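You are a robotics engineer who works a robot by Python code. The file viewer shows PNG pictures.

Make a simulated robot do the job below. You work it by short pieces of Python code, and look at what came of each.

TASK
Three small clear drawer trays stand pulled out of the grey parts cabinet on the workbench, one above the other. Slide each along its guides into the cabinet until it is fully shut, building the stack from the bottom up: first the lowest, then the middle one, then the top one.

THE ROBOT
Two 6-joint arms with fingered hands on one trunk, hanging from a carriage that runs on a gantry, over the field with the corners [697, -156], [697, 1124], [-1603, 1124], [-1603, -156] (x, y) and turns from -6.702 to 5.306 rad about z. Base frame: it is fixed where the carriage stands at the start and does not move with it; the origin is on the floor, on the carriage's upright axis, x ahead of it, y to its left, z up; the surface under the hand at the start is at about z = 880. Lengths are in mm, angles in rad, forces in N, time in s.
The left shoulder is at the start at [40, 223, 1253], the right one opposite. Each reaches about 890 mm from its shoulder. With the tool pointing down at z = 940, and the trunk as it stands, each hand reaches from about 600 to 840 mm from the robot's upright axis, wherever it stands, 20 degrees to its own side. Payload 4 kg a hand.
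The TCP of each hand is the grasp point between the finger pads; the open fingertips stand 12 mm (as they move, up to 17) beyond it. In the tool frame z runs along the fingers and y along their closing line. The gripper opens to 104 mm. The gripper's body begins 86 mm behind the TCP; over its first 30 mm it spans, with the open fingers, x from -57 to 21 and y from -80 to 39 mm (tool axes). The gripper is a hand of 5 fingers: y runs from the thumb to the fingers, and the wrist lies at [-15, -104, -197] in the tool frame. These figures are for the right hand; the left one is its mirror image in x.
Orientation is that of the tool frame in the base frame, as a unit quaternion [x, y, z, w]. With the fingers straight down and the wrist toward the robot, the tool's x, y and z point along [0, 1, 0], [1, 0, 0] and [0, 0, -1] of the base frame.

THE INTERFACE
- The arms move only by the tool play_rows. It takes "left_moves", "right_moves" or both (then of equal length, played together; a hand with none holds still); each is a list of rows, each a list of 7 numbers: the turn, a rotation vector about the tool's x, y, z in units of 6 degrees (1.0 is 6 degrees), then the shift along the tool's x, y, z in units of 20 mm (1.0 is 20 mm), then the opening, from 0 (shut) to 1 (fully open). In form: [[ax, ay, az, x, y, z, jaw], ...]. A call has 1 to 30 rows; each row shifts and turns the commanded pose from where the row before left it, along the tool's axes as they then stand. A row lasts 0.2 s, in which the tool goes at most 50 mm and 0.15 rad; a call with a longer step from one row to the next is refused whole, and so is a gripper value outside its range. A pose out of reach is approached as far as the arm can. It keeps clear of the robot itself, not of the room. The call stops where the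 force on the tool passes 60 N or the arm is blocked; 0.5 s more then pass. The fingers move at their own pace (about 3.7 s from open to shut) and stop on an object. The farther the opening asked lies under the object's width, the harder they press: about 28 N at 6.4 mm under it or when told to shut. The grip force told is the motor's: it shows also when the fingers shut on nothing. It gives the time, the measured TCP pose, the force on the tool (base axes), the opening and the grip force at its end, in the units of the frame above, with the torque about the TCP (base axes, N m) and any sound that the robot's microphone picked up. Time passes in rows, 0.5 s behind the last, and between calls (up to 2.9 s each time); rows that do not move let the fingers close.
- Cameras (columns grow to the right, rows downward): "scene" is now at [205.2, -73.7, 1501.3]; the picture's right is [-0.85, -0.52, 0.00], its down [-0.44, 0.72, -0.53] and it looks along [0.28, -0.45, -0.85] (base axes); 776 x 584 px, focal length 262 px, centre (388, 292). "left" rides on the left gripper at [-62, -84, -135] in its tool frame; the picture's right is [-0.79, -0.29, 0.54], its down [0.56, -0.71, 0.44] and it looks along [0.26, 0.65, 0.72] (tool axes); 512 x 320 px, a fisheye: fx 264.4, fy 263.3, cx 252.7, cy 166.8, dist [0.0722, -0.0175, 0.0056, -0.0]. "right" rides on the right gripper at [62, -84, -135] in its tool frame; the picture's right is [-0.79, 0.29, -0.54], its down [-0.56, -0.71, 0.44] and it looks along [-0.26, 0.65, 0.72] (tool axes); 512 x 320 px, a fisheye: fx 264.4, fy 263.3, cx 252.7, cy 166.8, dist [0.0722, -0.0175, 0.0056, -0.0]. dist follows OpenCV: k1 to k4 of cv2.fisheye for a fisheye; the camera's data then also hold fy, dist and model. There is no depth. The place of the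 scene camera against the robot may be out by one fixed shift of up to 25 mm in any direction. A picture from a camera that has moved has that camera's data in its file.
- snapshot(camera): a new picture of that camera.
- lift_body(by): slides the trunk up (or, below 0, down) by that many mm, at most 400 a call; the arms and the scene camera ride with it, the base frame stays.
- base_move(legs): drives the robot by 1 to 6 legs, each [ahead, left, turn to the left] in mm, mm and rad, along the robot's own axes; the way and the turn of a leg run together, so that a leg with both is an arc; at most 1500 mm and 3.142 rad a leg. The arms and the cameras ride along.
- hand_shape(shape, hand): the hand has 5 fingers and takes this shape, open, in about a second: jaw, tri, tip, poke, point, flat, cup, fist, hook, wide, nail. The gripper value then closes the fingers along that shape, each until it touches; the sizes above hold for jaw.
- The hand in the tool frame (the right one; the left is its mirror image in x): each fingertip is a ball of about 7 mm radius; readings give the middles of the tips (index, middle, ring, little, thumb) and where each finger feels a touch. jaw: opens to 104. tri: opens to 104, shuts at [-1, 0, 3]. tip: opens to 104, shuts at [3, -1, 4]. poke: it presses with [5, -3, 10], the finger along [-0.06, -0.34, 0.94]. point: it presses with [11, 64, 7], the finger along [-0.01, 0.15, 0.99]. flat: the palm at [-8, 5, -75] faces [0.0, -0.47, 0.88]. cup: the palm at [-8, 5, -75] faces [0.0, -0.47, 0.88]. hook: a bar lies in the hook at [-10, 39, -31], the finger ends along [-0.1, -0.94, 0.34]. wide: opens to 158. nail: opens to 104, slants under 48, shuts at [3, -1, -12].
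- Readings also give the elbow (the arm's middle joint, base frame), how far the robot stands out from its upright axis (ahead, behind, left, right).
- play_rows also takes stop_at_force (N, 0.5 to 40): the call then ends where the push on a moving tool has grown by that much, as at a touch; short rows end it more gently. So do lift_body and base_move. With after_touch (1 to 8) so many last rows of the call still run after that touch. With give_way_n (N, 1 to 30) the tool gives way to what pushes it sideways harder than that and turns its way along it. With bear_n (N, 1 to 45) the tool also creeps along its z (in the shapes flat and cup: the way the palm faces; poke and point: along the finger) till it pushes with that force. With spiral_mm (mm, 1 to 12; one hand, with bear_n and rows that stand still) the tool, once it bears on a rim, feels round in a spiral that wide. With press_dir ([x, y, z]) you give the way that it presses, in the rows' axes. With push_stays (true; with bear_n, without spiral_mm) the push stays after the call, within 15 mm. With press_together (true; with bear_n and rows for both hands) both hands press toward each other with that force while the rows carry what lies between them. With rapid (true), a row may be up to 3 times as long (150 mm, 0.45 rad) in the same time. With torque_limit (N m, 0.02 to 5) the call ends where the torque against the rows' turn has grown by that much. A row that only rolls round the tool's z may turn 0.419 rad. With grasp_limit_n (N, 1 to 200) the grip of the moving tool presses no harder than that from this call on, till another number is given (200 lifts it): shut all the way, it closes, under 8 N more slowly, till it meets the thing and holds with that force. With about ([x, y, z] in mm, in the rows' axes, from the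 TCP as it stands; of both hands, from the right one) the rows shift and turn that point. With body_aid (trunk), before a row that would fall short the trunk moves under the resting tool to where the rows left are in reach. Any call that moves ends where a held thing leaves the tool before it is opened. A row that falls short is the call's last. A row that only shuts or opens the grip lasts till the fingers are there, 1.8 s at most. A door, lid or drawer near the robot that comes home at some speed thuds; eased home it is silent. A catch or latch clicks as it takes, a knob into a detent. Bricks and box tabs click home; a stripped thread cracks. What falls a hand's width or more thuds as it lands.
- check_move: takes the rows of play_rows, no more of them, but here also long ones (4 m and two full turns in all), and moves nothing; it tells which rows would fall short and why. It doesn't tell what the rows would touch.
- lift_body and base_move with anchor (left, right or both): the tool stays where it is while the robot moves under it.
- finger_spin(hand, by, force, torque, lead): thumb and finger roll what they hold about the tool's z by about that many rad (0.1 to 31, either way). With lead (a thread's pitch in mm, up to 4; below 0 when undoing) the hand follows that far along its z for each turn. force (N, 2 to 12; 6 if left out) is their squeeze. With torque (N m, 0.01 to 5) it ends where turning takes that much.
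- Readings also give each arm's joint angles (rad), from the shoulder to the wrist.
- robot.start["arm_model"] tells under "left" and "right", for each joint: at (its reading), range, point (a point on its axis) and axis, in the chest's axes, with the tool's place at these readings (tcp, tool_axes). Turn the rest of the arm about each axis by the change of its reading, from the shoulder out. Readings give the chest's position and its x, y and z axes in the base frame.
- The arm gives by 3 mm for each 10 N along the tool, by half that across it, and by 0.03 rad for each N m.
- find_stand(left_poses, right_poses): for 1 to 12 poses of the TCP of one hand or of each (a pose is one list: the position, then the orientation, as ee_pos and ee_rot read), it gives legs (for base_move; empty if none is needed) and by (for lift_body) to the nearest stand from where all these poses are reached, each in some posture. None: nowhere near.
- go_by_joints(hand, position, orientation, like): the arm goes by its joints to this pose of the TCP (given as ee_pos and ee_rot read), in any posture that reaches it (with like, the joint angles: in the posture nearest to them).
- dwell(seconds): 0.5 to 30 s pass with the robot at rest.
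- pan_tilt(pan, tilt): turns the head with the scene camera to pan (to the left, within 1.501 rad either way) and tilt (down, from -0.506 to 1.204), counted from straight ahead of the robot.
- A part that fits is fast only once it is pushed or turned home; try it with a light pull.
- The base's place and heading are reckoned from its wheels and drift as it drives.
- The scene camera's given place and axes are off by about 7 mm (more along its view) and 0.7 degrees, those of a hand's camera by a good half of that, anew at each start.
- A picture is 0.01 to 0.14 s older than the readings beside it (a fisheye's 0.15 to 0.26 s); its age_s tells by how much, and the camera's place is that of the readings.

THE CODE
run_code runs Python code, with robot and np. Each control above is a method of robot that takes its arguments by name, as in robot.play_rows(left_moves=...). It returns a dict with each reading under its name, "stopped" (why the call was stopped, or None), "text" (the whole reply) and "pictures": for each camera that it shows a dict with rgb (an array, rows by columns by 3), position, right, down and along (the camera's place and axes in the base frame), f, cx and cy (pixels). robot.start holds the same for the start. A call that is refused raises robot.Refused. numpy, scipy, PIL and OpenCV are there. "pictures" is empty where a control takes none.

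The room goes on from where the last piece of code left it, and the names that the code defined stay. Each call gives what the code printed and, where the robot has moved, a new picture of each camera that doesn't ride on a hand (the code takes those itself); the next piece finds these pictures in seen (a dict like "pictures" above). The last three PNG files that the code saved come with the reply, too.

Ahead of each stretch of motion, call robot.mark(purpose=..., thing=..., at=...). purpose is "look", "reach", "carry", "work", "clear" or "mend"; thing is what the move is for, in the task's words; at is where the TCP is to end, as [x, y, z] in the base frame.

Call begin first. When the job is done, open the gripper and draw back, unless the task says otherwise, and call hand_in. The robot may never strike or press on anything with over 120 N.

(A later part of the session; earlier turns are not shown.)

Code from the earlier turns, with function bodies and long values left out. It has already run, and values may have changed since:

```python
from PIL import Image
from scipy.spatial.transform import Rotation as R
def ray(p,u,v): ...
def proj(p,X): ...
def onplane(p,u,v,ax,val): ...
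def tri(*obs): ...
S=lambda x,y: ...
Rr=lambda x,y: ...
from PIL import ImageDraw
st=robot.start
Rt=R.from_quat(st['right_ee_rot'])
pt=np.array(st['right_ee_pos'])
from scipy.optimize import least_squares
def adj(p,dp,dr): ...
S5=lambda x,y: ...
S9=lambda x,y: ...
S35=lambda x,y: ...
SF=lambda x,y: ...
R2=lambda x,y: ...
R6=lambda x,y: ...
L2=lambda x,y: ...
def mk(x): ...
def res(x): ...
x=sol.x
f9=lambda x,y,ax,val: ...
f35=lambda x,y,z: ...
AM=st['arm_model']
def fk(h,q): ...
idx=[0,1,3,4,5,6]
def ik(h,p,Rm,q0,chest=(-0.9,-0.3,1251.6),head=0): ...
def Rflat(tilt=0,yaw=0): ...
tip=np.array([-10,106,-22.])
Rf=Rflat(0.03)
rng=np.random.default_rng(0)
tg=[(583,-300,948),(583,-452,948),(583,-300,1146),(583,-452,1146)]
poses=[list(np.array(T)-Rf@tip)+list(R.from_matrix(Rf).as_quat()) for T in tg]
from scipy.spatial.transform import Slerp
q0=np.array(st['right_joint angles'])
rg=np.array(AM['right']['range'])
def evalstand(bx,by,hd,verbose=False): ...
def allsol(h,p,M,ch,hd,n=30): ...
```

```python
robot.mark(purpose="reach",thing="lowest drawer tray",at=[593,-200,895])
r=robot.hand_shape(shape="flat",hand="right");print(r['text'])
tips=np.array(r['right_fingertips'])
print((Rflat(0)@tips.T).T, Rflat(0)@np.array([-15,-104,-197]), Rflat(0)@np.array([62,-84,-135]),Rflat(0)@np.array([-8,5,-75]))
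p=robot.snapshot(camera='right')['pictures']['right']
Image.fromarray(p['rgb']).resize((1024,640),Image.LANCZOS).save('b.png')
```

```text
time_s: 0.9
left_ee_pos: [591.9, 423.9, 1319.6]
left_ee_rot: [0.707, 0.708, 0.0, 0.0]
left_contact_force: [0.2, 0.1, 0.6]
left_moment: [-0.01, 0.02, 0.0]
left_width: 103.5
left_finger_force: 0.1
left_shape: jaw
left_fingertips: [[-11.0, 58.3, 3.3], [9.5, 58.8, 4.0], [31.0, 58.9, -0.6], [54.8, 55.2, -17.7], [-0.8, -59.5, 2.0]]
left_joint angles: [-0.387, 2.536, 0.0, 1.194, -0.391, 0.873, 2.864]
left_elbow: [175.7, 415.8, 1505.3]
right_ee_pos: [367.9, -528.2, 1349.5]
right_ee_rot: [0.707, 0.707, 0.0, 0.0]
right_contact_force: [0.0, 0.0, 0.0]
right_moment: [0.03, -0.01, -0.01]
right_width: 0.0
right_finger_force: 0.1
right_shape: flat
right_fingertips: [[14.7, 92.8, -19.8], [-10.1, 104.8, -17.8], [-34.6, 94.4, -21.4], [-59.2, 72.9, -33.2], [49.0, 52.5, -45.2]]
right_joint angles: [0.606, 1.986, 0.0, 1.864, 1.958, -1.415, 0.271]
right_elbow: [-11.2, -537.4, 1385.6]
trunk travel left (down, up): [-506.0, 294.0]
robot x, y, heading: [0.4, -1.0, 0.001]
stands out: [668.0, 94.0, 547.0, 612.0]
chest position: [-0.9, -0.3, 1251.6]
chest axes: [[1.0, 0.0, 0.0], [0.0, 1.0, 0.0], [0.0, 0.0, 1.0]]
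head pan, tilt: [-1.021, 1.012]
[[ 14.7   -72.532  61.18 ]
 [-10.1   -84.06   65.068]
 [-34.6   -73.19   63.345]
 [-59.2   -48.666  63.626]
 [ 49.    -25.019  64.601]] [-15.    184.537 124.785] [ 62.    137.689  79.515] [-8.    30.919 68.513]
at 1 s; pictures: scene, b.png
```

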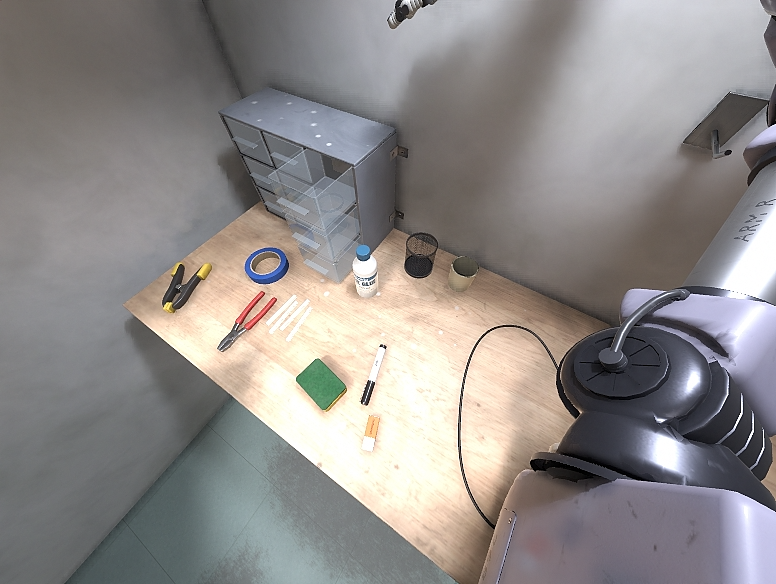

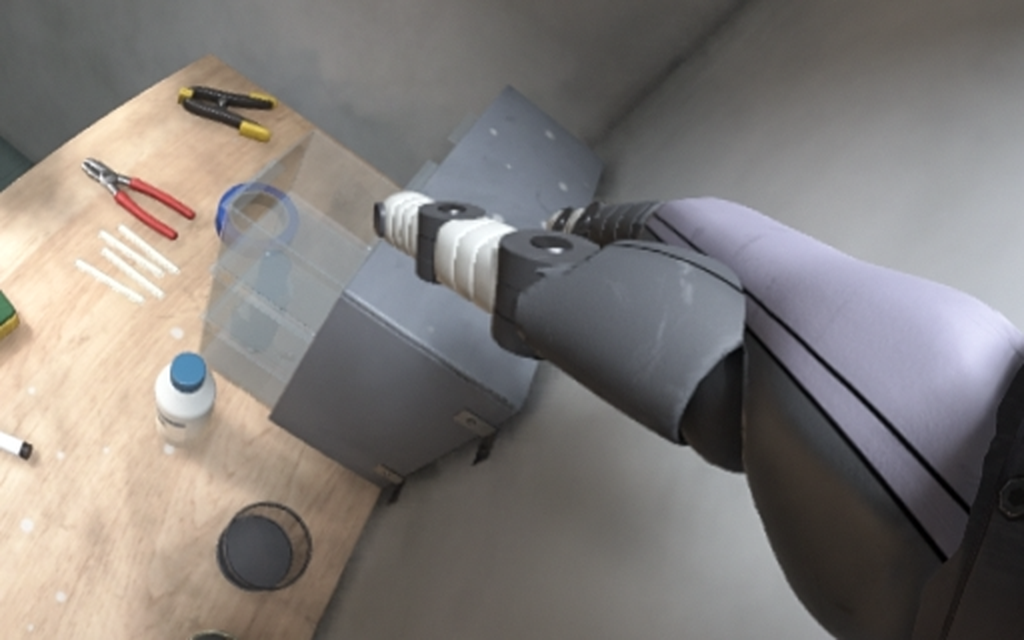

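```python
tip=np.array([-10.1,104.8,-17.8]);Rf=Rflat(np.radians(12))
keys=[(583,-250,960),(583,-315,906),(583,-455,906),(583,-310,1005),(583,-455,1005),(583,-310,1104),(583,-455,1104),(583,-300,1130)]
def evalstand(bx,by,hd,verbose=False):
    ch=np.array([bx,by,1251.6]);C=R.from_euler('z',hd).as_matrix()
    q=np.array([0.2,0.5,0,1.3,-.6,-1.4,1.5]);mar=9;ez=9e9;Q=[]
    for k in keys:
        q,e,pp=ik('right',np.array(k)-Rf@tip,Rf,q,ch,hd)
        if e>1:return None
        Q.append(q);mar=min(mar,np.min(np.minimum(q-rg[:,0],rg[:,1]-q)[idx]));ez=min(ez,pp[3][2])
        if verbose:print(k,q,pp[3].round(),pp[5].round())
    T=[];L=[]
    for s in np.linspace(0,1,11):
        a,b,pp=fk('right',q0+(Q[0]-q0)*s);T.append(C@(a+b@tip)+ch);L.append(C@a+ch)
        if verbose:print(round(s,1),'tip',T[-1].round(),'tcp',L[-1].round(),'elb',(C@pp[3]+ch).round(),'wr',(C@pp[5]+ch).round())
    T=np.array(T);L=np.array(L);u=(L[-1]-L[0]);u/=np.linalg.norm(u);dev=np.linalg.norm(np.cross(L-L[0],u),axis=1).max()
    return dict(mar=round(mar,2),elbz=round(ez),q4min=round(min(q[3] for q in Q),2),tipymin=round(T[:,1].min()),tipxmax=round(T[:,0].max()),dev=round(dev))
for hd in [0,-0.25,-0.5]:
  for bx in [75,130,190]:
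    for by in [300,375,450]:
        print(bx,by,hd,evalstand(bx,by,hd))
```

```text
75 300 0 {'mar': np.float64(0.04), 'elbz': 957, 'q4min': np.float64(1.01), 'tipymin': -437, 'tipxmax': 649, 'dev': 177}
75 375 0 {'mar': np.float64(0.11), 'elbz': 968, 'q4min': np.float64(0.68), 'tipymin': -389, 'tipxmax': 636, 'dev': 157}
75 450 0 None
130 300 0 None
130 375 0 None
130 450 0 {'mar': np.float64(0.09), 'elbz': 973, 'q4min': np.float64(0.61), 'tipymin': -317, 'tipxmax': 677, 'dev': 121}
190 300 0 None
190 375 0 None
190 450 0 None
75 300 -0.25 {'mar': np.float64(0.21), 'elbz': 993, 'q4min': np.float64(0.57), 'tipymin': -568, 'tipxmax': 583, 'dev': 244}
75 375 -0.25 None
75 450 -0.25 None
130 300 -0.25 {'mar': np.float64(0.19), 'elbz': 958, 'q4min': np.float64(0.97), 'tipymin': -531, 'tipxmax': 583, 'dev': 219}
130 375 -0.25 {'mar': np.float64(0.23), 'elbz': 967, 'q4min': np.float64(0.65), 'tipymin': -479, 'tipxmax': 583, 'dev': 198}
130 450 -0.25 None
190 300 -0.25 {'mar': np.float64(0.12), 'elbz': 931, 'q4min': np.float64(1.27), 'tipymin': -494, 'tipxmax': 629, 'dev': 198}
190 375 -0.25 {'mar': np.float64(0.13), 'elbz': 940, 'q4min': np.float64(1.03), 'tipymin': -441, 'tipxmax': 609, 'dev': 172}
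190 450 -0.25 {'mar': np.float64(0.2), 'elbz': 954, 'q4min': np.float64(0.62), 'tipymin': -396, 'tipxmax': 588, 'dev': 155}
75 300 -0.5 None
75 375 -0.5 None
75 450 -0.5 None
130 300 -0.5 None
130 375 -0.5 None
130 450 -0.5 None
190 300 -0.5 None
190 375 -0.5 {'mar': np.float64(0.12), 'elbz': 976, 'q4min': np.float64(0.6), 'tipymin': -537, 'tipxmax': 583, 'dev': 236}
190 450 -0.5 None
at 1 s; pictures: none, as the robot has not moved
```

```python
keys=[(583,-270,950),(583,-315,906),(583,-455,906),(583,-310,1005),(583,-455,1005),(583,-310,1104),(583,-455,1104),(583,-330,1110)]
for s in [(140,450,0),(150,460,-0.08),(170,440,-0.15)]:
    print(s);print(evalstand(*s,True))
```

```text
(140, 450, 0)
(583, -270, 950) [ 0.254  0.563  0.     1.513 -0.377 -1.668  1.388] [282.  43. 978.] [ 578.  -19. 1064.]
(583, -315, 906) [ 0.256  0.596  0.     1.312 -0.344 -1.48   1.452] [281.  34. 984.] [ 578.  -64. 1020.]
(583, -455, 906) [ 0.547  0.716  0.     0.696 -0.312 -1.047  1.369] [ 341.    1. 1046.] [ 578. -204. 1020.]
(583, -310, 1005) [ 0.313  0.696  0.     1.521 -0.253 -1.709  1.33 ] [ 290.    6. 1010.] [ 578.  -59. 1119.]
(583, -455, 1005) [ 0.527  0.825  0.     0.99  -0.168 -1.305  1.232] [ 324.  -26. 1065.] [ 578. -204. 1119.]
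(583, -310, 1104) [ 0.471  0.764  0.     1.606 -0.219 -1.881  1.176] [ 320.  -11. 1044.] [ 578.  -59. 1218.]
(583, -455, 1104) [ 0.656  0.89   0.     1.097 -0.134 -1.476  1.084] [ 336.  -40. 1099.] [ 578. -204. 1218.]
(583, -330, 1110) [ 0.487  0.802  0.     1.56  -0.182 -1.845  1.172] [ 319.  -20. 1054.] [ 578.  -79. 1224.]
0.0 tip [ 613.  -88. 1367.] tcp [ 508.  -78. 1349.] elb [ 126.  -88. 1382.] wr [ 404.  -93. 1546.]
0.1 tip [ 641. -143. 1338.] tcp [ 539. -118. 1319.] elb [ 156. -105. 1346.] wr [ 430. -117. 1514.]
0.2 tip [ 663. -194. 1304.] tcp [ 567. -153. 1283.] elb [ 183. -114. 1305.] wr [ 456. -135. 1476.]
0.3 tip [ 678. -239. 1263.] tcp [ 590. -182. 1241.] elb [ 209. -117. 1262.] wr [ 481. -148. 1432.]
0.4 tip [ 685. -276. 1217.] tcp [ 608. -205. 1194.] elb [ 231. -113. 1218.] wr [ 503. -153. 1384.]
0.5 tip [ 683. -304. 1168.] tcp [ 620. -221. 1143.] elb [ 250. -102. 1173.] wr [ 523. -151. 1332.]
0.6 tip [ 674. -321. 1117.] tcp [ 625. -230. 1091.] elb [ 264.  -84. 1128.] wr [ 541. -141. 1278.]
0.7 tip [ 657. -327. 1068.] tcp [ 625. -229. 1039.] elb [ 275.  -61. 1085.] wr [ 555. -123. 1223.]
0.8 tip [ 635. -320. 1022.] tcp [ 618. -220.  989.] elb [ 281.  -31. 1045.] wr [ 566.  -96. 1168.]
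0.9 tip [ 610. -301.  982.] tcp [ 607. -201.  943.] elb [ 284.    4. 1009.] wr [ 574.  -62. 1115.]
1.0 tip [ 583. -270.  950.] tcp [ 593. -174.  904.] elb [282.  43. 978.] wr [ 578.  -19. 1064.]
{'mar': np.float64(0.13), 'elbz': 978, 'q4min': np.float64(0.7), 'tipymin': -327, 'tipxmax': 685, 'dev': 118}
(150, 460, -0.08)
(583, -270, 950) [ 0.345  0.459  0.     1.445 -0.472 -1.603  1.303] [292.  72. 972.] [ 578.  -19. 1064.]
(583, -315, 906) [ 0.357  0.501  0.     1.238 -0.437 -1.419  1.377] [292.  59. 979.] [ 578.  -64. 1020.]
(583, -455, 906) [ 0.702  0.629  0.     0.541 -0.443 -0.96   1.343] [ 358.   17. 1059.] [ 578. -204. 1020.]
(583, -310, 1005) [ 0.424  0.572  0.     1.445 -0.369 -1.644  1.227] [ 303.   37. 1000.] [ 578.  -59. 1119.]
(583, -455, 1005) [ 0.677  0.711  0.     0.876 -0.293 -1.236  1.161] [ 341.   -4. 1067.] [ 578. -204. 1119.]
(583, -310, 1104) [ 0.586  0.619  0.     1.526 -0.356 -1.811  1.061] [ 336.   21. 1035.] [ 578.  -59. 1218.]
(583, -455, 1104) [ 0.805  0.758  0.     0.989 -0.268 -1.409  1.006] [ 354.  -17. 1100.] [ 578. -204. 1218.]
(583, -330, 1110) [ 0.609  0.654  0.     1.477 -0.323 -1.777  1.056] [ 336.   11. 1045.] [ 578.  -79. 1224.]
0.0 tip [ 578. -114. 1367.] tcp [ 475.  -96. 1349.] elb [  93.  -75. 1382.] wr [ 369. -103. 1546.]
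0.1 tip [ 604. -173. 1343.] tcp [ 505. -140. 1321.] elb [ 122.  -95. 1342.] wr [ 393. -131. 1514.]
0.2 tip [ 624. -228. 1311.] tcp [ 532. -180. 1286.] elb [ 151. -107. 1299.] wr [ 417. -154. 1476.]
0.3 tip [ 638. -275. 1271.] tcp [ 556. -212. 1245.] elb [ 178. -111. 1254.] wr [ 441. -169. 1431.]
0.4 tip [ 645. -313. 1224.] tcp [ 575. -237. 1197.] elb [ 204. -107. 1207.] wr [ 465. -177. 1382.]
0.5 tip [ 645. -339. 1173.] tcp [ 589. -253. 1145.] elb [ 227.  -94. 1161.] wr [ 488. -175. 1329.]
0.6 tip [ 639. -352. 1121.] tcp [ 598. -258. 1091.] elb [ 247.  -74. 1116.] wr [ 510. -163. 1274.]
0.7 tip [ 628. -352. 1069.] tcp [ 601. -253. 1038.] elb [ 264.  -47. 1073.] wr [ 530. -142. 1218.]
0.8 tip [ 614. -337. 1022.] tcp [ 601. -237.  987.] elb [ 277.  -13. 1034.] wr [ 549. -110. 1164.]
0.9 tip [ 598. -310.  981.] tcp [ 598. -211.  942.] elb [ 286.   27. 1000.] wr [ 565.  -69. 1112.]
1.0 tip [ 583. -270.  950.] tcp [ 593. -174.  904.] elb [292.  72. 972.] wr [ 578.  -19. 1064.]
{'mar': np.float64(0.2), 'elbz': 972, 'q4min': np.float64(0.54), 'tipymin': -352, 'tipxmax': 645, 'dev': 130}
(170, 440, -0.15)
(583, -270, 950) [ 0.36   0.337  0.     1.489 -0.579 -1.603  1.239] [300.  80. 958.] [ 578.  -19. 1064.]
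(583, -315, 906) [ 0.363  0.397  0.     1.299 -0.524 -1.437  1.327] [296.  61. 966.] [ 578.  -64. 1020.]
(583, -455, 906) [ 0.631  0.559  0.     0.735 -0.445 -1.062  1.309] [ 343.    4. 1034.] [ 578. -204. 1020.]
(583, -310, 1005) [ 0.446  0.447  0.     1.497 -0.476 -1.657  1.16 ] [313.  42. 985.] [ 578.  -59. 1119.]
(583, -455, 1005) [ 0.651  0.63   0.     1.005 -0.332 -1.306  1.138] [ 336.  -16. 1049.] [ 578. -204. 1119.]
(583, -310, 1104) [ 0.613  0.484  0.     1.575 -0.471 -1.825  0.986] [ 350.   25. 1020.] [ 578.  -59. 1218.]
(583, -455, 1104) [ 0.786  0.671  0.     1.105 -0.309 -1.476  0.983] [ 354.  -30. 1083.] [ 578. -204. 1218.]
(583, -330, 1110) [ 0.636  0.524  0.     1.531 -0.432 -1.798  0.986] [ 350.   13. 1030.] [ 578.  -79. 1224.]
0.0 tip [ 557. -163. 1367.] tcp [ 455. -137. 1349.] elb [  76.  -90. 1382.] wr [ 349. -137. 1546.]
0.1 tip [ 581. -222. 1340.] tcp [ 484. -183. 1319.] elb [ 105. -113. 1339.] wr [ 373. -166. 1511.]
0.2 tip [ 601. -276. 1306.] tcp [ 512. -223. 1281.] elb [ 135. -127. 1292.] wr [ 397. -189. 1470.]
0.3 tip [ 616. -320. 1265.] tcp [ 536. -255. 1237.] elb [ 165. -132. 1243.] wr [ 422. -204. 1423.]
0.4 tip [ 624. -354. 1217.] tcp [ 556. -277. 1188.] elb [ 193. -127. 1193.] wr [ 447. -209. 1371.]
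0.5 tip [ 626. -375. 1164.] tcp [ 572. -288. 1135.] elb [ 219. -112. 1144.] wr [ 473. -204. 1316.]
0.6 tip [ 623. -382. 1111.] tcp [ 584. -288. 1080.] elb [ 242.  -88. 1097.] wr [ 497. -188. 1261.]
0.7 tip [ 616. -375. 1060.] tcp [ 591. -276. 1027.] elb [ 262.  -56. 1054.] wr [ 520. -161. 1206.]
0.8 tip [ 606. -353. 1014.] tcp [ 594. -253.  979.] elb [ 278.  -17. 1015.] wr [ 542. -124. 1154.]
0.9 tip [ 594. -317.  977.] tcp [ 594. -219.  937.] elb [291.  29. 983.] wr [ 561.  -76. 1106.]
1.0 tip [ 583. -270.  950.] tcp [ 593. -174.  904.] elb [300.  80. 958.] wr [ 578.  -19. 1064.]
{'mar': np.float64(0.18), 'elbz': 958, 'q4min': np.float64(0.74), 'tipymin': -382, 'tipxmax': 626, 'dev': 140}
at 1 s; pictures: none, as the robot has not moved
```

```python
def row(p0,R0,p1,R1,jaw=1.0):
    return list((R0.inv()*R1).as_rotvec()/np.radians(6))+list(R0.inv().apply(np.array(p1)-p0)/20)+[jaw]
RF=R.from_matrix(Rf)
for k in keys:
    p1=np.array(k)-Rf@tip-[140,450,0]
    print(k,robot.check_move(right_moves=[row(pt,Rt,p1,RF)])['text'])
```

```text
(583, -270, 950) right hand would fall short: row 1 (row 1: the arm can't take that pose from this posture; short by 438.0 mm and 1.501 rad; another posture of the arm reaches the last pose; with body_aid the robot looks for a place from which the rows are in reach)
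right fingertips at the last pose, as now bent (base frame): [[468.0, -708.0, 949.0], [443.0, -720.0, 951.0], [418.0, -710.0, 951.0], [394.0, -685.0, 956.0], [501.0, -662.0, 962.0]]
(583, -315, 906) right hand would fall short: row 1 (row 1: the arm can't take that pose from this posture; short by 492.0 mm and 1.518 rad; another posture of the arm reaches the last pose; with body_aid the robot looks for a place from which the rows are in reach)
right fingertips at the last pose, as now bent (base frame): [[468.0, -753.0, 905.0], [443.0, -765.0, 907.0], [418.0, -755.0, 907.0], [394.0, -730.0, 912.0], [501.0, -707.0, 918.0]]
(583, -455, 906) right hand would fall short: row 1 (row 1: the arm can't take that pose from this posture; short by 544.0 mm and 1.518 rad; another posture of the arm reaches the last pose; with body_aid the robot looks for a place from which the rows are in reach)
right fingertips at the last pose, as now bent (base frame): [[468.0, -893.0, 905.0], [443.0, -905.0, 907.0], [418.0, -895.0, 907.0], [394.0, -870.0, 912.0], [501.0, -847.0, 918.0]]
(583, -310, 1005) right hand would fall short: row 1 (row 1: the arm can't take that pose from this posture; short by 396.0 mm and 1.501 rad; another posture of the arm reaches the last pose; with body_aid the robot looks for a place from which the rows are in reach)
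right fingertips at the last pose, as now bent (base frame): [[468.0, -748.0, 1004.0], [443.0, -760.0, 1006.0], [418.0, -750.0, 1006.0], [394.0, -725.0, 1011.0], [501.0, -702.0, 1017.0]]
(583, -455, 1005) right hand would fall short: row 1 (row 1: the arm can't take that pose from this posture; short by 459.0 mm and 1.501 rad; another posture of the arm reaches the last pose; with body_aid the robot looks for a place from which the rows are in reach)
right fingertips at the last pose, as now bent (base frame): [[468.0, -893.0, 1004.0], [443.0, -905.0, 1006.0], [418.0, -895.0, 1006.0], [394.0, -870.0, 1011.0], [501.0, -847.0, 1017.0]]
(583, -310, 1104) right hand would fall short: row 1 (row 1: the arm can't take that pose from this posture; short by 304.0 mm and 1.449 rad; another posture of the arm reaches the last pose; with body_aid the robot looks for a place from which the rows are in reach)
right fingertips at the last pose, as now bent (base frame): [[468.0, -748.0, 1103.0], [443.0, -760.0, 1105.0], [418.0, -750.0, 1105.0], [394.0, -725.0, 1110.0], [501.0, -702.0, 1116.0]]
(583, -455, 1104) right hand would fall short: row 1 (row 1: the arm can't take that pose from this posture; short by 380.0 mm and 1.466 rad; another posture of the arm reaches the last pose; with body_aid the robot looks for a place from which the rows are in reach)
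right fingertips at the last pose, as now bent (base frame): [[468.0, -893.0, 1103.0], [443.0, -905.0, 1105.0], [418.0, -895.0, 1105.0], [394.0, -870.0, 1110.0], [501.0, -847.0, 1116.0]]
(583, -330, 1110) right hand would fall short: row 1 (row 1: the arm can't take that pose from this posture; short by 305.0 mm and 1.449 rad; another posture of the arm reaches the last pose; with body_aid the robot looks for a place from which the rows are in reach)
right fingertips at the last pose, as now bent (base frame): [[468.0, -768.0, 1109.0], [443.0, -780.0, 1111.0], [418.0, -770.0, 1111.0], [394.0, -745.0, 1116.0], [501.0, -722.0, 1122.0]]
at 1 s; pictures: scene
```

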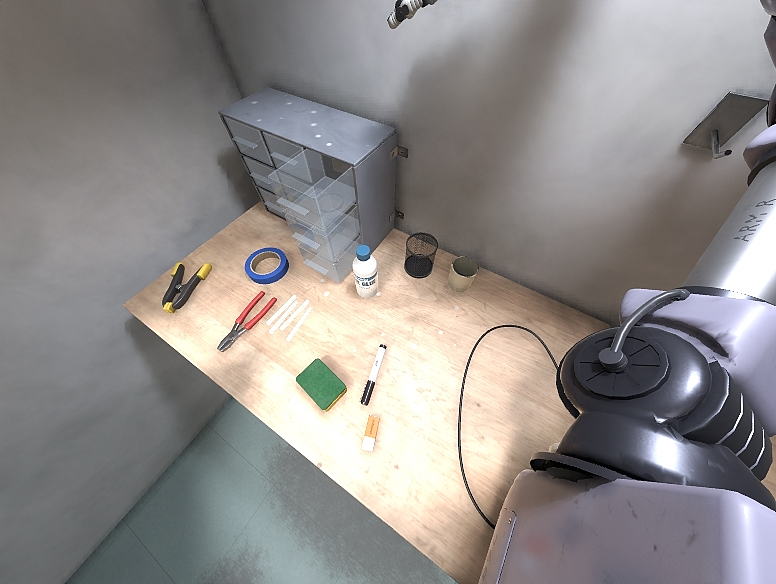

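```python
robot.mark(purpose="reach",thing="lowest drawer tray",at=[508,-78,1350])
r=robot.base_move(legs=[[140,450,0]]);print(r['text'])
s1=robot.snapshot(camera='scene')['pictures']['scene'];r1=robot.snapshot(camera='right')['pictures']['right']
Image.fromarray(r1['rgb']).resize((1024,640),Image.LANCZOS).save('b.png')
```

```text
time_s: 3.8
left_ee_pos: [733.2, 874.3, 1320.0]
left_ee_rot: [0.707, 0.707, 0.0, 0.0]
left_contact_force: [-0.1, -0.1, 0.5]
left_moment: [0.0, 0.02, 0.0]
left_width: 103.5
left_finger_force: 0.1
left_shape: jaw
left_fingertips: [[-11.0, 58.3, 3.3], [9.5, 58.8, 4.0], [31.0, 58.9, -0.6], [54.8, 55.2, -17.7], [-0.8, -59.5, 2.0]]
left_joint angles: [-0.387, 2.536, 0.0, 1.194, -0.391, 0.873, 2.864]
left_elbow: [313.6, 867.7, 1505.4]
right_ee_pos: [506.3, -78.8, 1349.4]
right_ee_rot: [0.708, 0.706, 0.0, 0.0]
right_contact_force: [0.3, -0.1, 0.7]
right_moment: [0.01, 0.02, 0.0]
right_width: 0.0
right_finger_force: 0.1
right_shape: flat
right_fingertips: [[14.7, 92.8, -19.8], [-10.3, 105.8, -18.7], [-35.1, 97.4, -24.6], [-59.0, 72.1, -32.6], [40.3, 55.0, -46.6]]
right_joint angles: [0.606, 1.986, 0.0, 1.864, 1.958, -1.415, 0.271]
right_elbow: [122.9, -87.8, 1385.8]
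trunk travel left (down, up): [-506.0, 294.0]
robot x, y, heading: [135.8, 451.6, 0.004]
stands out: [668.0, 94.0, 547.0, 612.0]
chest position: [138.5, 449.9, 1253.1]
chest axes: [[1.0, -0.0014, 0.0], [0.0014, 1.0, -0.0002], [0.0, 0.0002, 1.0]]
head pan, tilt: [-1.021, 1.012]
at 4 s; pictures: scene, b.png
```

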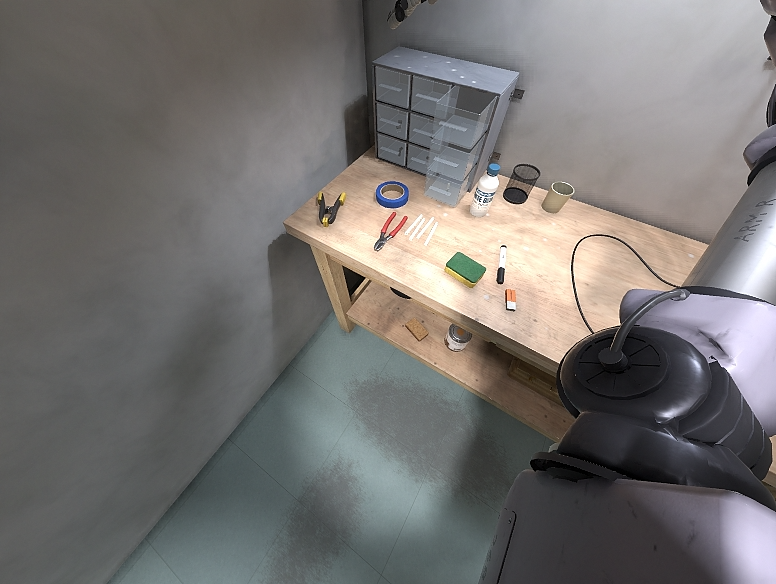

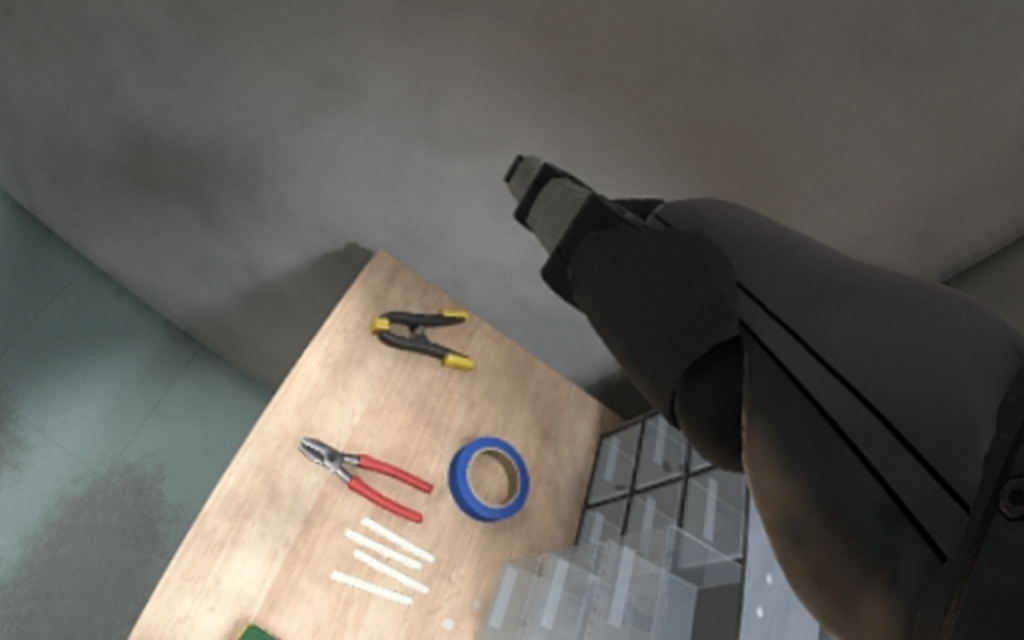

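```python
def model(ys=(-346,-346,-346)):
    L=[]
    for (z0,z1,zh),y in zip([(889,974,930),(988,1072,1028),(1087,1170,1127)],ys):
        L.append([(519,y,z0),(640,y,z0),(640,y,z1),(519,y,z1)])
        L.append([(547,y,zh),(621,y,zh),(621,y+14.5,zh),(547,y+14.5,zh)])
    L.append([(507,-452,881),(901,-452,881),(901,-452,1182),(507,-452,1182)])
    return L
def show(p,box,k,fn,L=[],pts=[]):
    c=Image.fromarray(p['rgb']).crop(box);c=c.resize((c.width*k,c.height*k),Image.LANCZOS);d=ImageDraw.Draw(c)
    g=lambda X:tuple((proj(p,X)+.5-box[:2])*k)
    for poly in L:
        for X in poly:
            u,v=g(X);d.ellipse((u-2.5,v-2.5,u+2.5,v+2.5),fill='red')
    for X in pts:
        u,v=g(X);d.ellipse((u-3,v-3,u+3,v+3),fill='lime')
    c.save(fn)
show(adj(s1,x[0:3],x[3:6]),(360,40,540,230),7,'a.png',model())
show(adj(r1,x[6:9],x[9:12]),(200,190,400,320),7,'b.png',model())
```

```text
at 4 s; pictures: a.png, b.png
```

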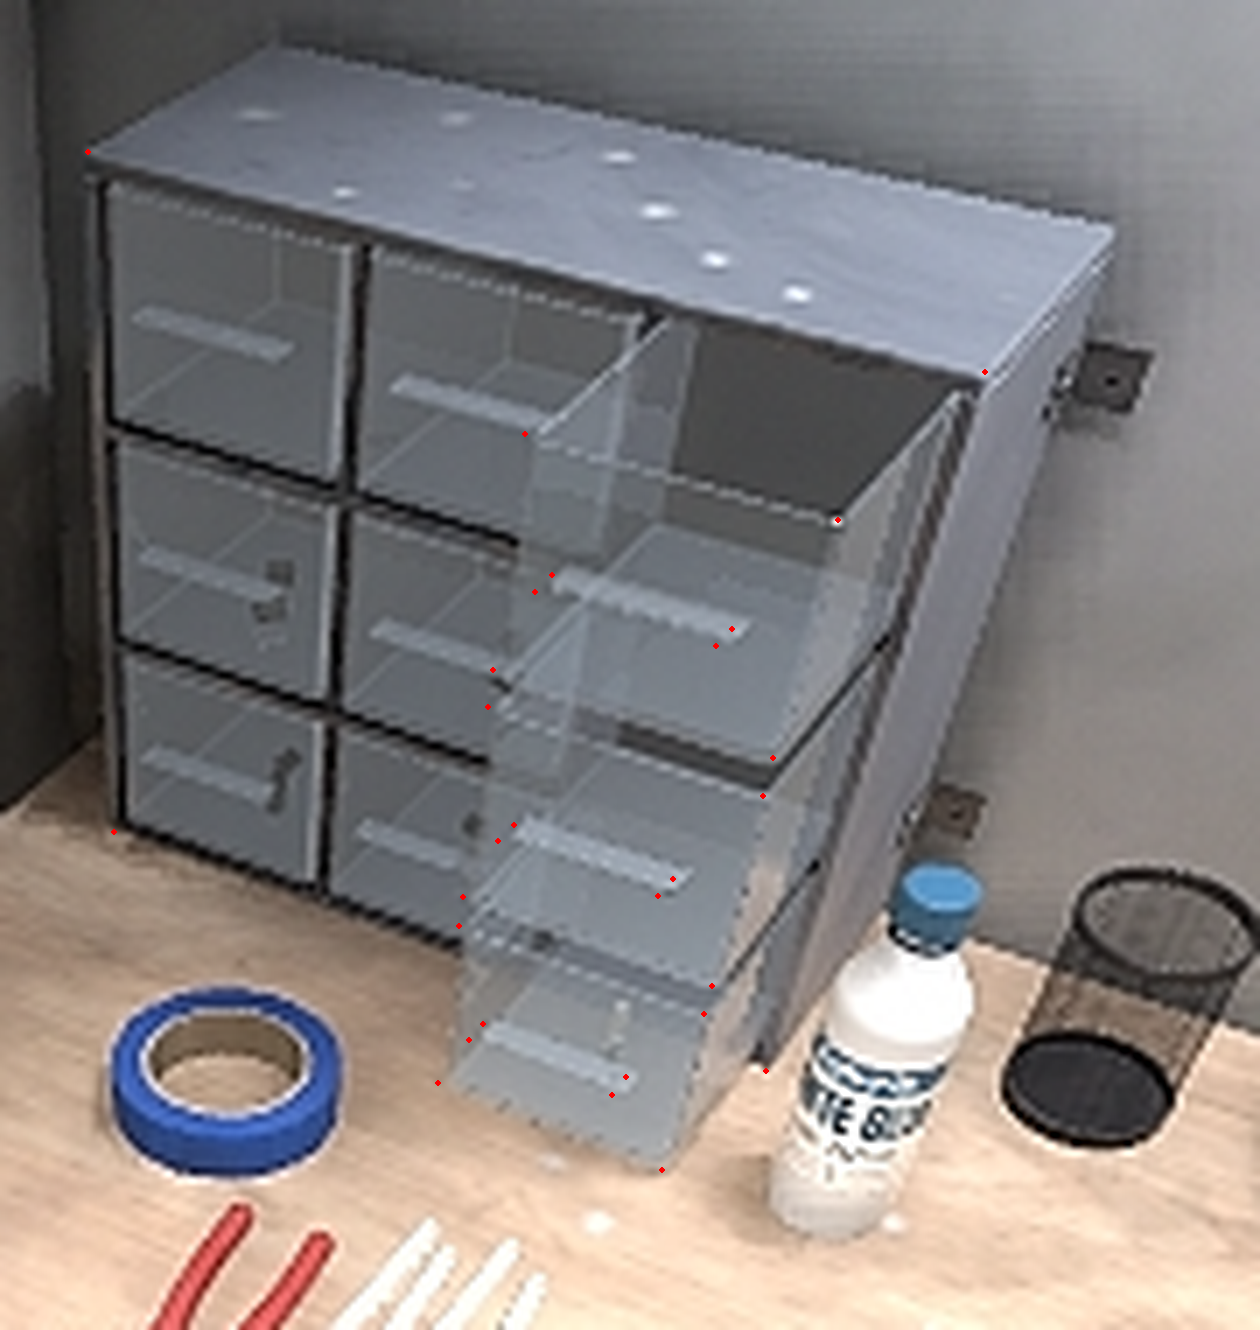

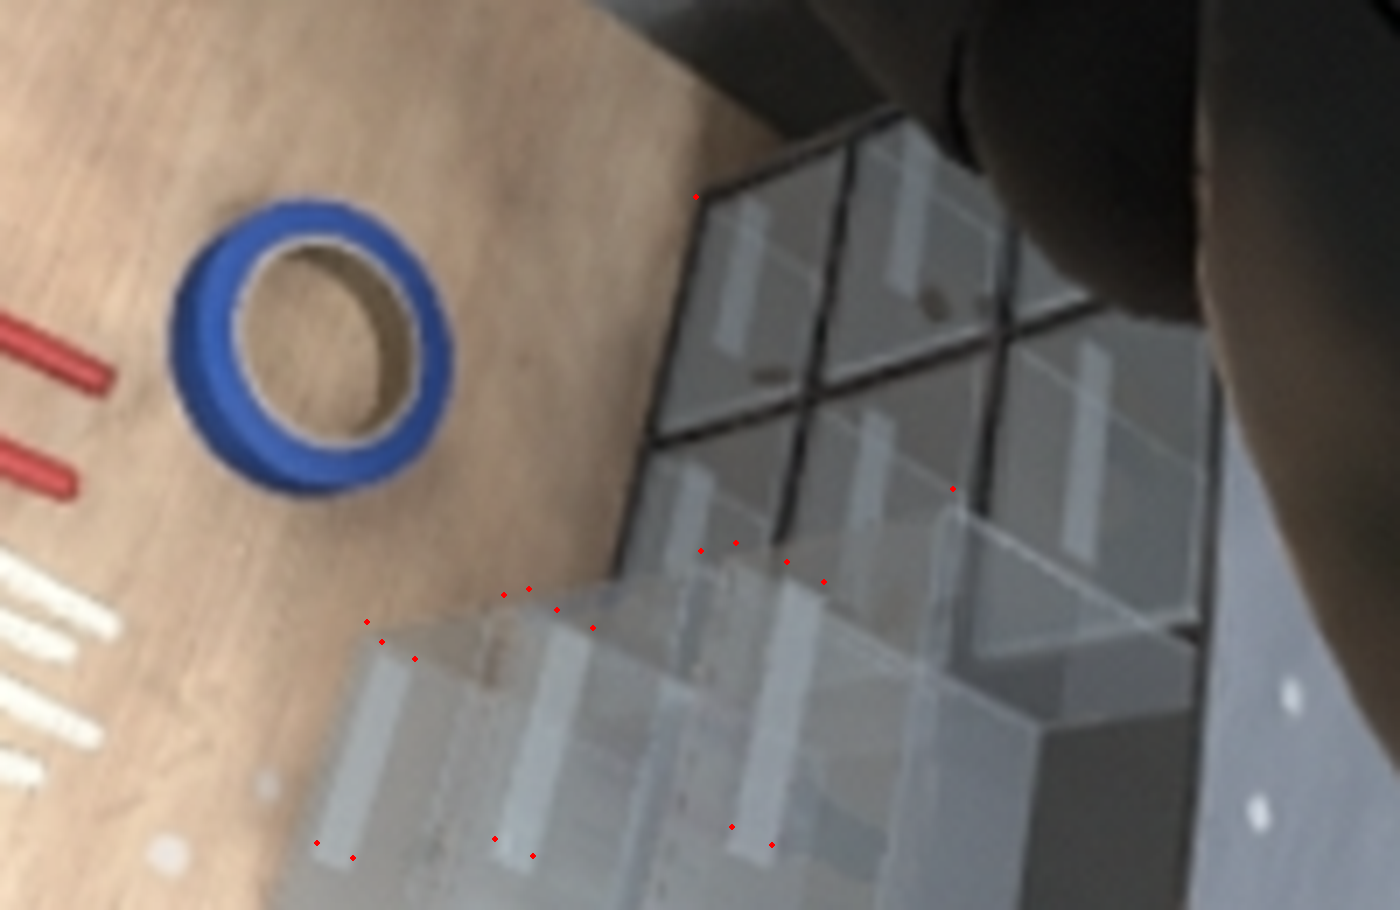

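```python
tip=np.array([-10.3,105.8,-18.7]);ch=np.array(r['chest position'])
T=np.array([579,-225,960.])
q,e,pp=ik('right',T-Rf@tip,Rf,[0.25,0.5,0,1.5,-.4,-1.7,1.4],ch,0.0014);print(q,e,pp[3])
path=np.array([(lambda a,b,_:a+b@tip+ch)(*fk('right',q0+(q-q0)*s)) for s in np.linspace(0,1,11)]);print(path.round())
assert e<1 and path[:,1].min()>-300 and q[5]>-1.92
robot.mark(purpose="reach",thing="lowest drawer tray",at=[float(v) for v in T-Rf@tip])
r=robot.go_by_joints(hand='right',position=[float(v) for v in T-Rf@tip],orientation=[float(v) for v in RF.as_quat()],like=[float(v) for v in q]);print(r['text'])
def tipsb(r): return np.array(r['right_ee_pos'])+R.from_quat(r['right_ee_rot']).apply(r['right_fingertips'])
print(tipsb(r))
def rcam(r):
    p=robot.snapshot(camera='right')['pictures']['right'];Q=R.from_quat(r['right_ee_rot'])*Rt.inv()
    return adj(p,Q.apply(x[6:9]),Q.apply(x[9:12]))
def scam(): return adj(robot.snapshot(camera='scene')['pictures']['scene'],x[0:3],x[3:6])
def model(ys=(-346,-346,-346)):
    L=[]
    for (z0,z1,zh),y in zip([(889,974,931),(988,1072,1029),(1087,1170,1128)],ys):
        L.append([(518,y,z0),(636,y,z0),(636,y,z1),(518,y,z1)])
        L.append([(541,y,zh),(615,y,zh),(615,y+14,zh),(541,y+14,zh)])
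    L.append([(507,-452,881),(901,-452,881),(901,-452,1182),(507,-452,1182)])
    return L
r2=rcam(r);s2=scam()
show(s2,(360,40,560,290),5,'a.png',model(),tipsb(r));show(r2,(0,0,512,320),3,'b.png',model(),tipsb(r))
```

```text
[ 0.248  0.472  0.     1.612 -0.473 -1.757  1.353] 2.0278228428937164e-13 [283.592  70.657 963.43 ]
[[ 612.  -88. 1369.]
 [ 641. -141. 1336.]
 [ 664. -188. 1298.]
 [ 680. -229. 1255.]
 [ 688. -261. 1209.]
 [ 688. -284. 1160.]
 [ 678. -296. 1112.]
 [ 661. -296. 1065.]
 [ 638. -285. 1023.]
 [ 609. -261.  987.]
 [ 578. -226.  960.]]
time_s: 7.3
left_ee_pos: [733.5, 874.8, 1320.2]
left_ee_rot: [0.707, 0.707, 0.0, 0.0]
left_contact_force: [-0.3, 0.1, -0.2]
left_moment: [-0.01, -0.01, -0.02]
left_width: 103.5
left_finger_force: 0.2
left_shape: jaw
left_fingertips: [[-11.0, 58.3, 3.3], [9.5, 58.8, 4.0], [31.0, 58.9, -0.6], [54.8, 55.2, -17.7], [-0.8, -59.5, 2.0]]
left_joint angles: [-0.387, 2.536, 0.0, 1.192, -0.391, 0.873, 2.864]
left_elbow: [313.6, 867.7, 1505.4]
right_ee_pos: [589.4, -128.9, 913.1]
right_ee_rot: [0.99, 0.0, -0.002, 0.14]
right_contact_force: [-0.8, 1.2, 0.2]
right_moment: [0.0, -0.01, 0.02]
right_width: 0.0
right_finger_force: 0.0
right_shape: flat
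right_fingertips: [[15.0, 92.8, -21.2], [-10.3, 105.8, -18.7], [-35.1, 97.4, -24.6], [-59.5, 72.6, -32.8], [40.3, 55.0, -46.6]]
right_joint angles: [0.255, 0.468, 0.0, 1.609, -0.476, -1.759, 1.344]
right_elbow: [285.4, 71.4, 960.4]
trunk travel left (down, up): [-506.0, 294.0]
robot x, y, heading: [136.0, 451.9, 0.004]
stands out: [669.0, 94.0, 547.0, 685.0]
chest position: [138.7, 450.4, 1252.8]
chest axes: [[1.0, -0.0014, 0.0001], [0.0014, 1.0, -0.0001], [-0.0001, 0.0001, 1.0]]
head pan, tilt: [-1.021, 1.012]
[[ 604.536 -212.191  959.141]
 [ 579.233 -225.36   960.444]
 [ 554.452 -215.64   963.882]
 [ 530.071 -189.525  964.98 ]
 [ 629.915 -168.845  972.963]]
at 7 s; pictures: scene, a.png, b.png
```

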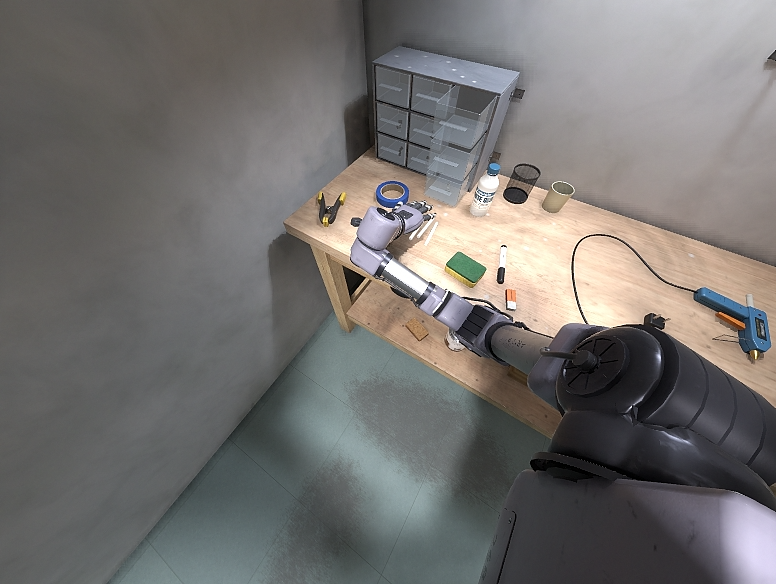

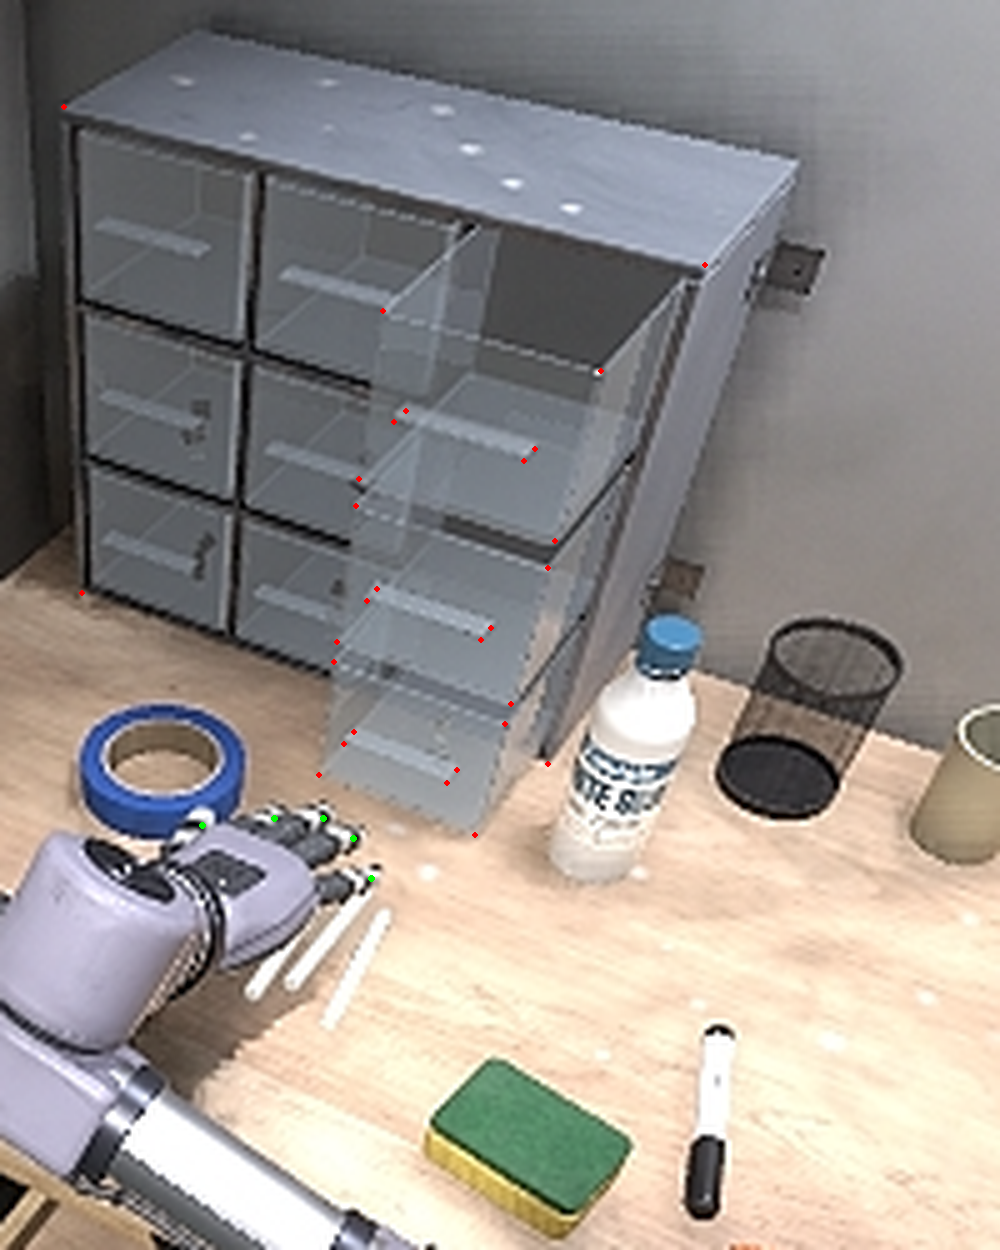

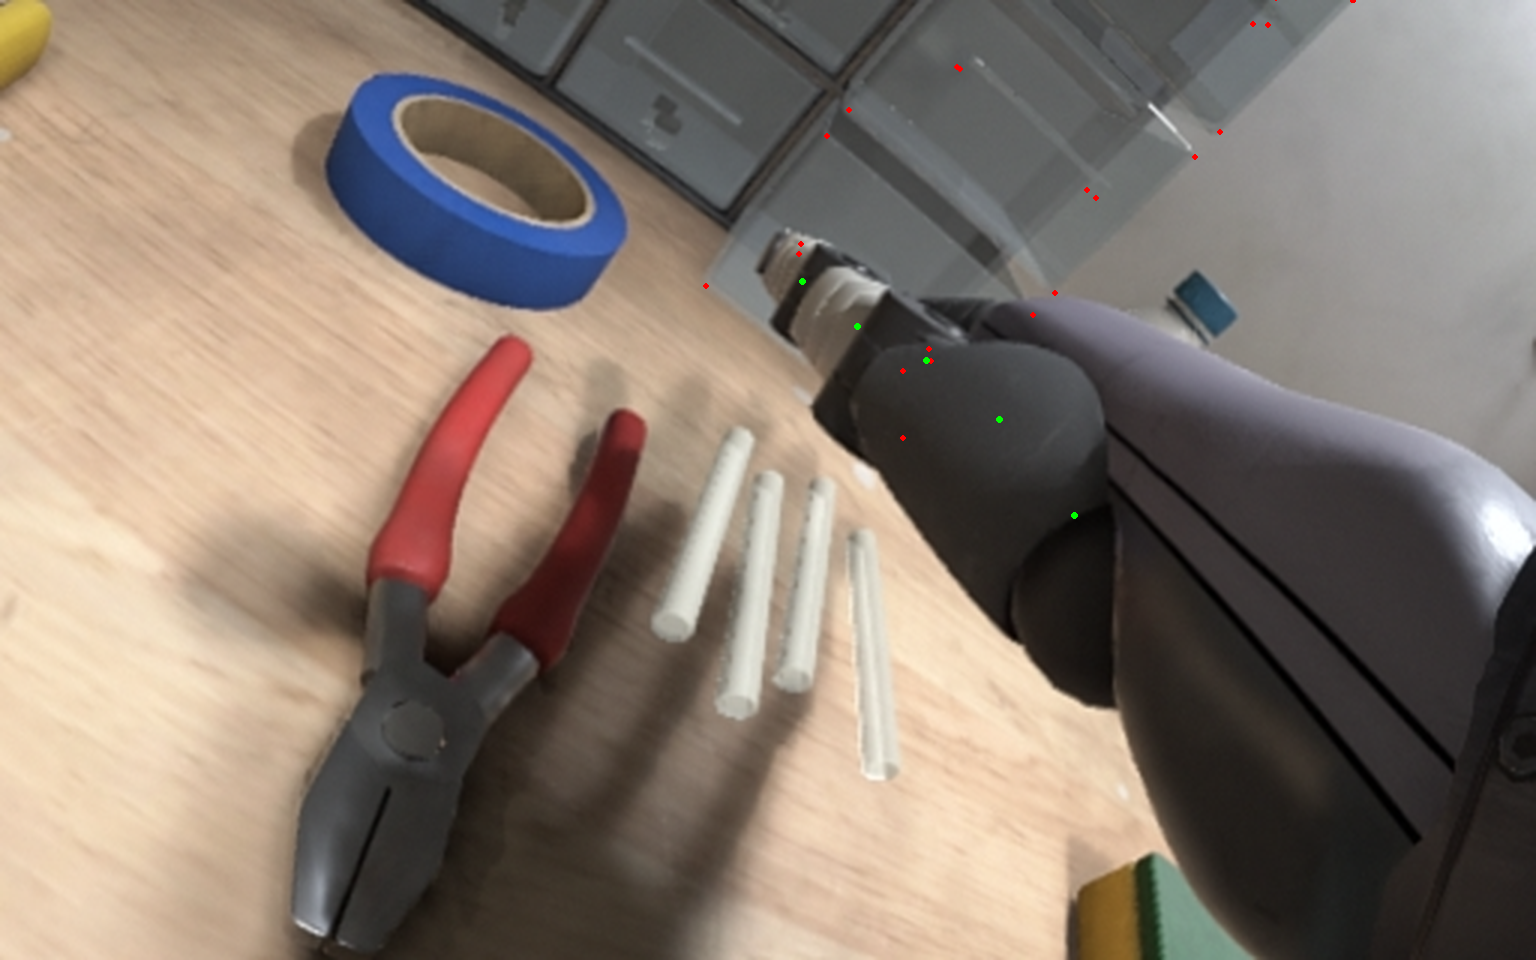

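```python
H=lambda a,b:(r2,a/3-.5,b/3-.5)
print('cam',r2['position'])
print('mid handle',onplane(*H(978,62),1,-333),onplane(*H(1110,187),1,-333))
print('shut low handle',onplane(*H(628,40),1,-443),onplane(*H(740,122),1,-443))
print('low bottom far',onplane(*H(708,278),1,-346),'low top far',onplane(*H(830,130),1,-346),'mid bot far',onplane(*H(853,100),1,-346),'mid top near',onplane(*H(1192,150),1,-346),'top bot near',onplane(*H(1215,132),1,-346))
print('cab bottom',onplane(*H(728,228),1,-452),onplane(*H(550,100),1,-452))
s1a=adj(s1,x[0:3],x[3:6]);r1a=adj(r1,x[6:9],x[9:12])
print('spot',tri(H(865,475),(r1a,200+168/7-.5,190+855/7-.5),(s1a,360+598/7-.5,40+1222/7-.5)))
print('plier rivet',tri(H(412,730),(r1a,331/2-.5,457/2-.5)))
print('stick end',tri(H(672,627),(r1a,364/2-.5,522/2-.5)))
tb=tipsb(r)[1]
for uv in [(1100,707),(1050,685),(1010,635),(930,545),(870,465),(812,408),(772,325)]:
    o,d=ray(*H(*uv));print(uv,d,[ (o+d*t-tb).round() for t in (50,70,90,120)])
```

```text
cam [ 652.951  -12.134 1021.381]
mid handle [ 611.791 -333.    1035.603] [ 539.587 -333.    1036.155]
shut low handle [ 745.147 -443.     937.302] [ 671.374 -443.     937.52 ]
low bottom far [ 637.259 -346.     892.638] low top far [ 636.648 -346.     976.789] mid bot far [ 637.345 -346.     992.176] mid top near [ 521.187 -346.    1072.839] top bot near [ 519.712 -346.    1085.319]
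cab bottom [ 641.034 -452.     883.482] [ 765.522 -452.     882.422]
spot (array([ 532.847, -306.614,  879.771]), [0.8, 1.0, 0.7])
plier rivet (array([644.455, -87.956, 892.179]), [0.6, 0.6])
stick end (array([ 598.733, -159.171,  881.706]), [0.4, 0.4])
(1100, 707) [-0.685 -0.635 -0.357] [array([ 39., 181.,  43.]), array([ 26., 169.,  36.]), array([ 12., 156.,  29.]), array([ -9., 137.,  18.])]
(1050, 685) [-0.637 -0.665 -0.39 ] [array([ 42., 180.,  41.]), array([ 29., 167.,  34.]), array([ 16., 153.,  26.]), array([ -3., 133.,  14.])]
(1010, 635) [-0.577 -0.715 -0.395] [array([ 45., 177.,  41.]), array([ 33., 163.,  33.]), array([ 22., 149.,  25.]), array([  5., 127.,  13.])]
(930, 545) [-0.451 -0.795 -0.405] [array([ 51., 173.,  41.]), array([ 42., 158.,  33.]), array([ 33., 142.,  25.]), array([ 20., 118.,  12.])]
(870, 465) [-0.34  -0.853 -0.395] [array([ 57., 171.,  41.]), array([ 50., 153.,  33.]), array([ 43., 136.,  25.]), array([ 33., 111.,  14.])]
(812, 408) [-0.243 -0.886 -0.395] [array([ 62., 169.,  41.]), array([ 57., 151.,  33.]), array([ 52., 134.,  25.]), array([ 45., 107.,  13.])]
(772, 325) [-0.142 -0.924 -0.355] [array([ 67., 167.,  43.]), array([ 64., 149.,  36.]), array([ 61., 130.,  29.]), array([ 57., 102.,  18.])]
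at 7 s; pictures: none, as the robot has not moved
```

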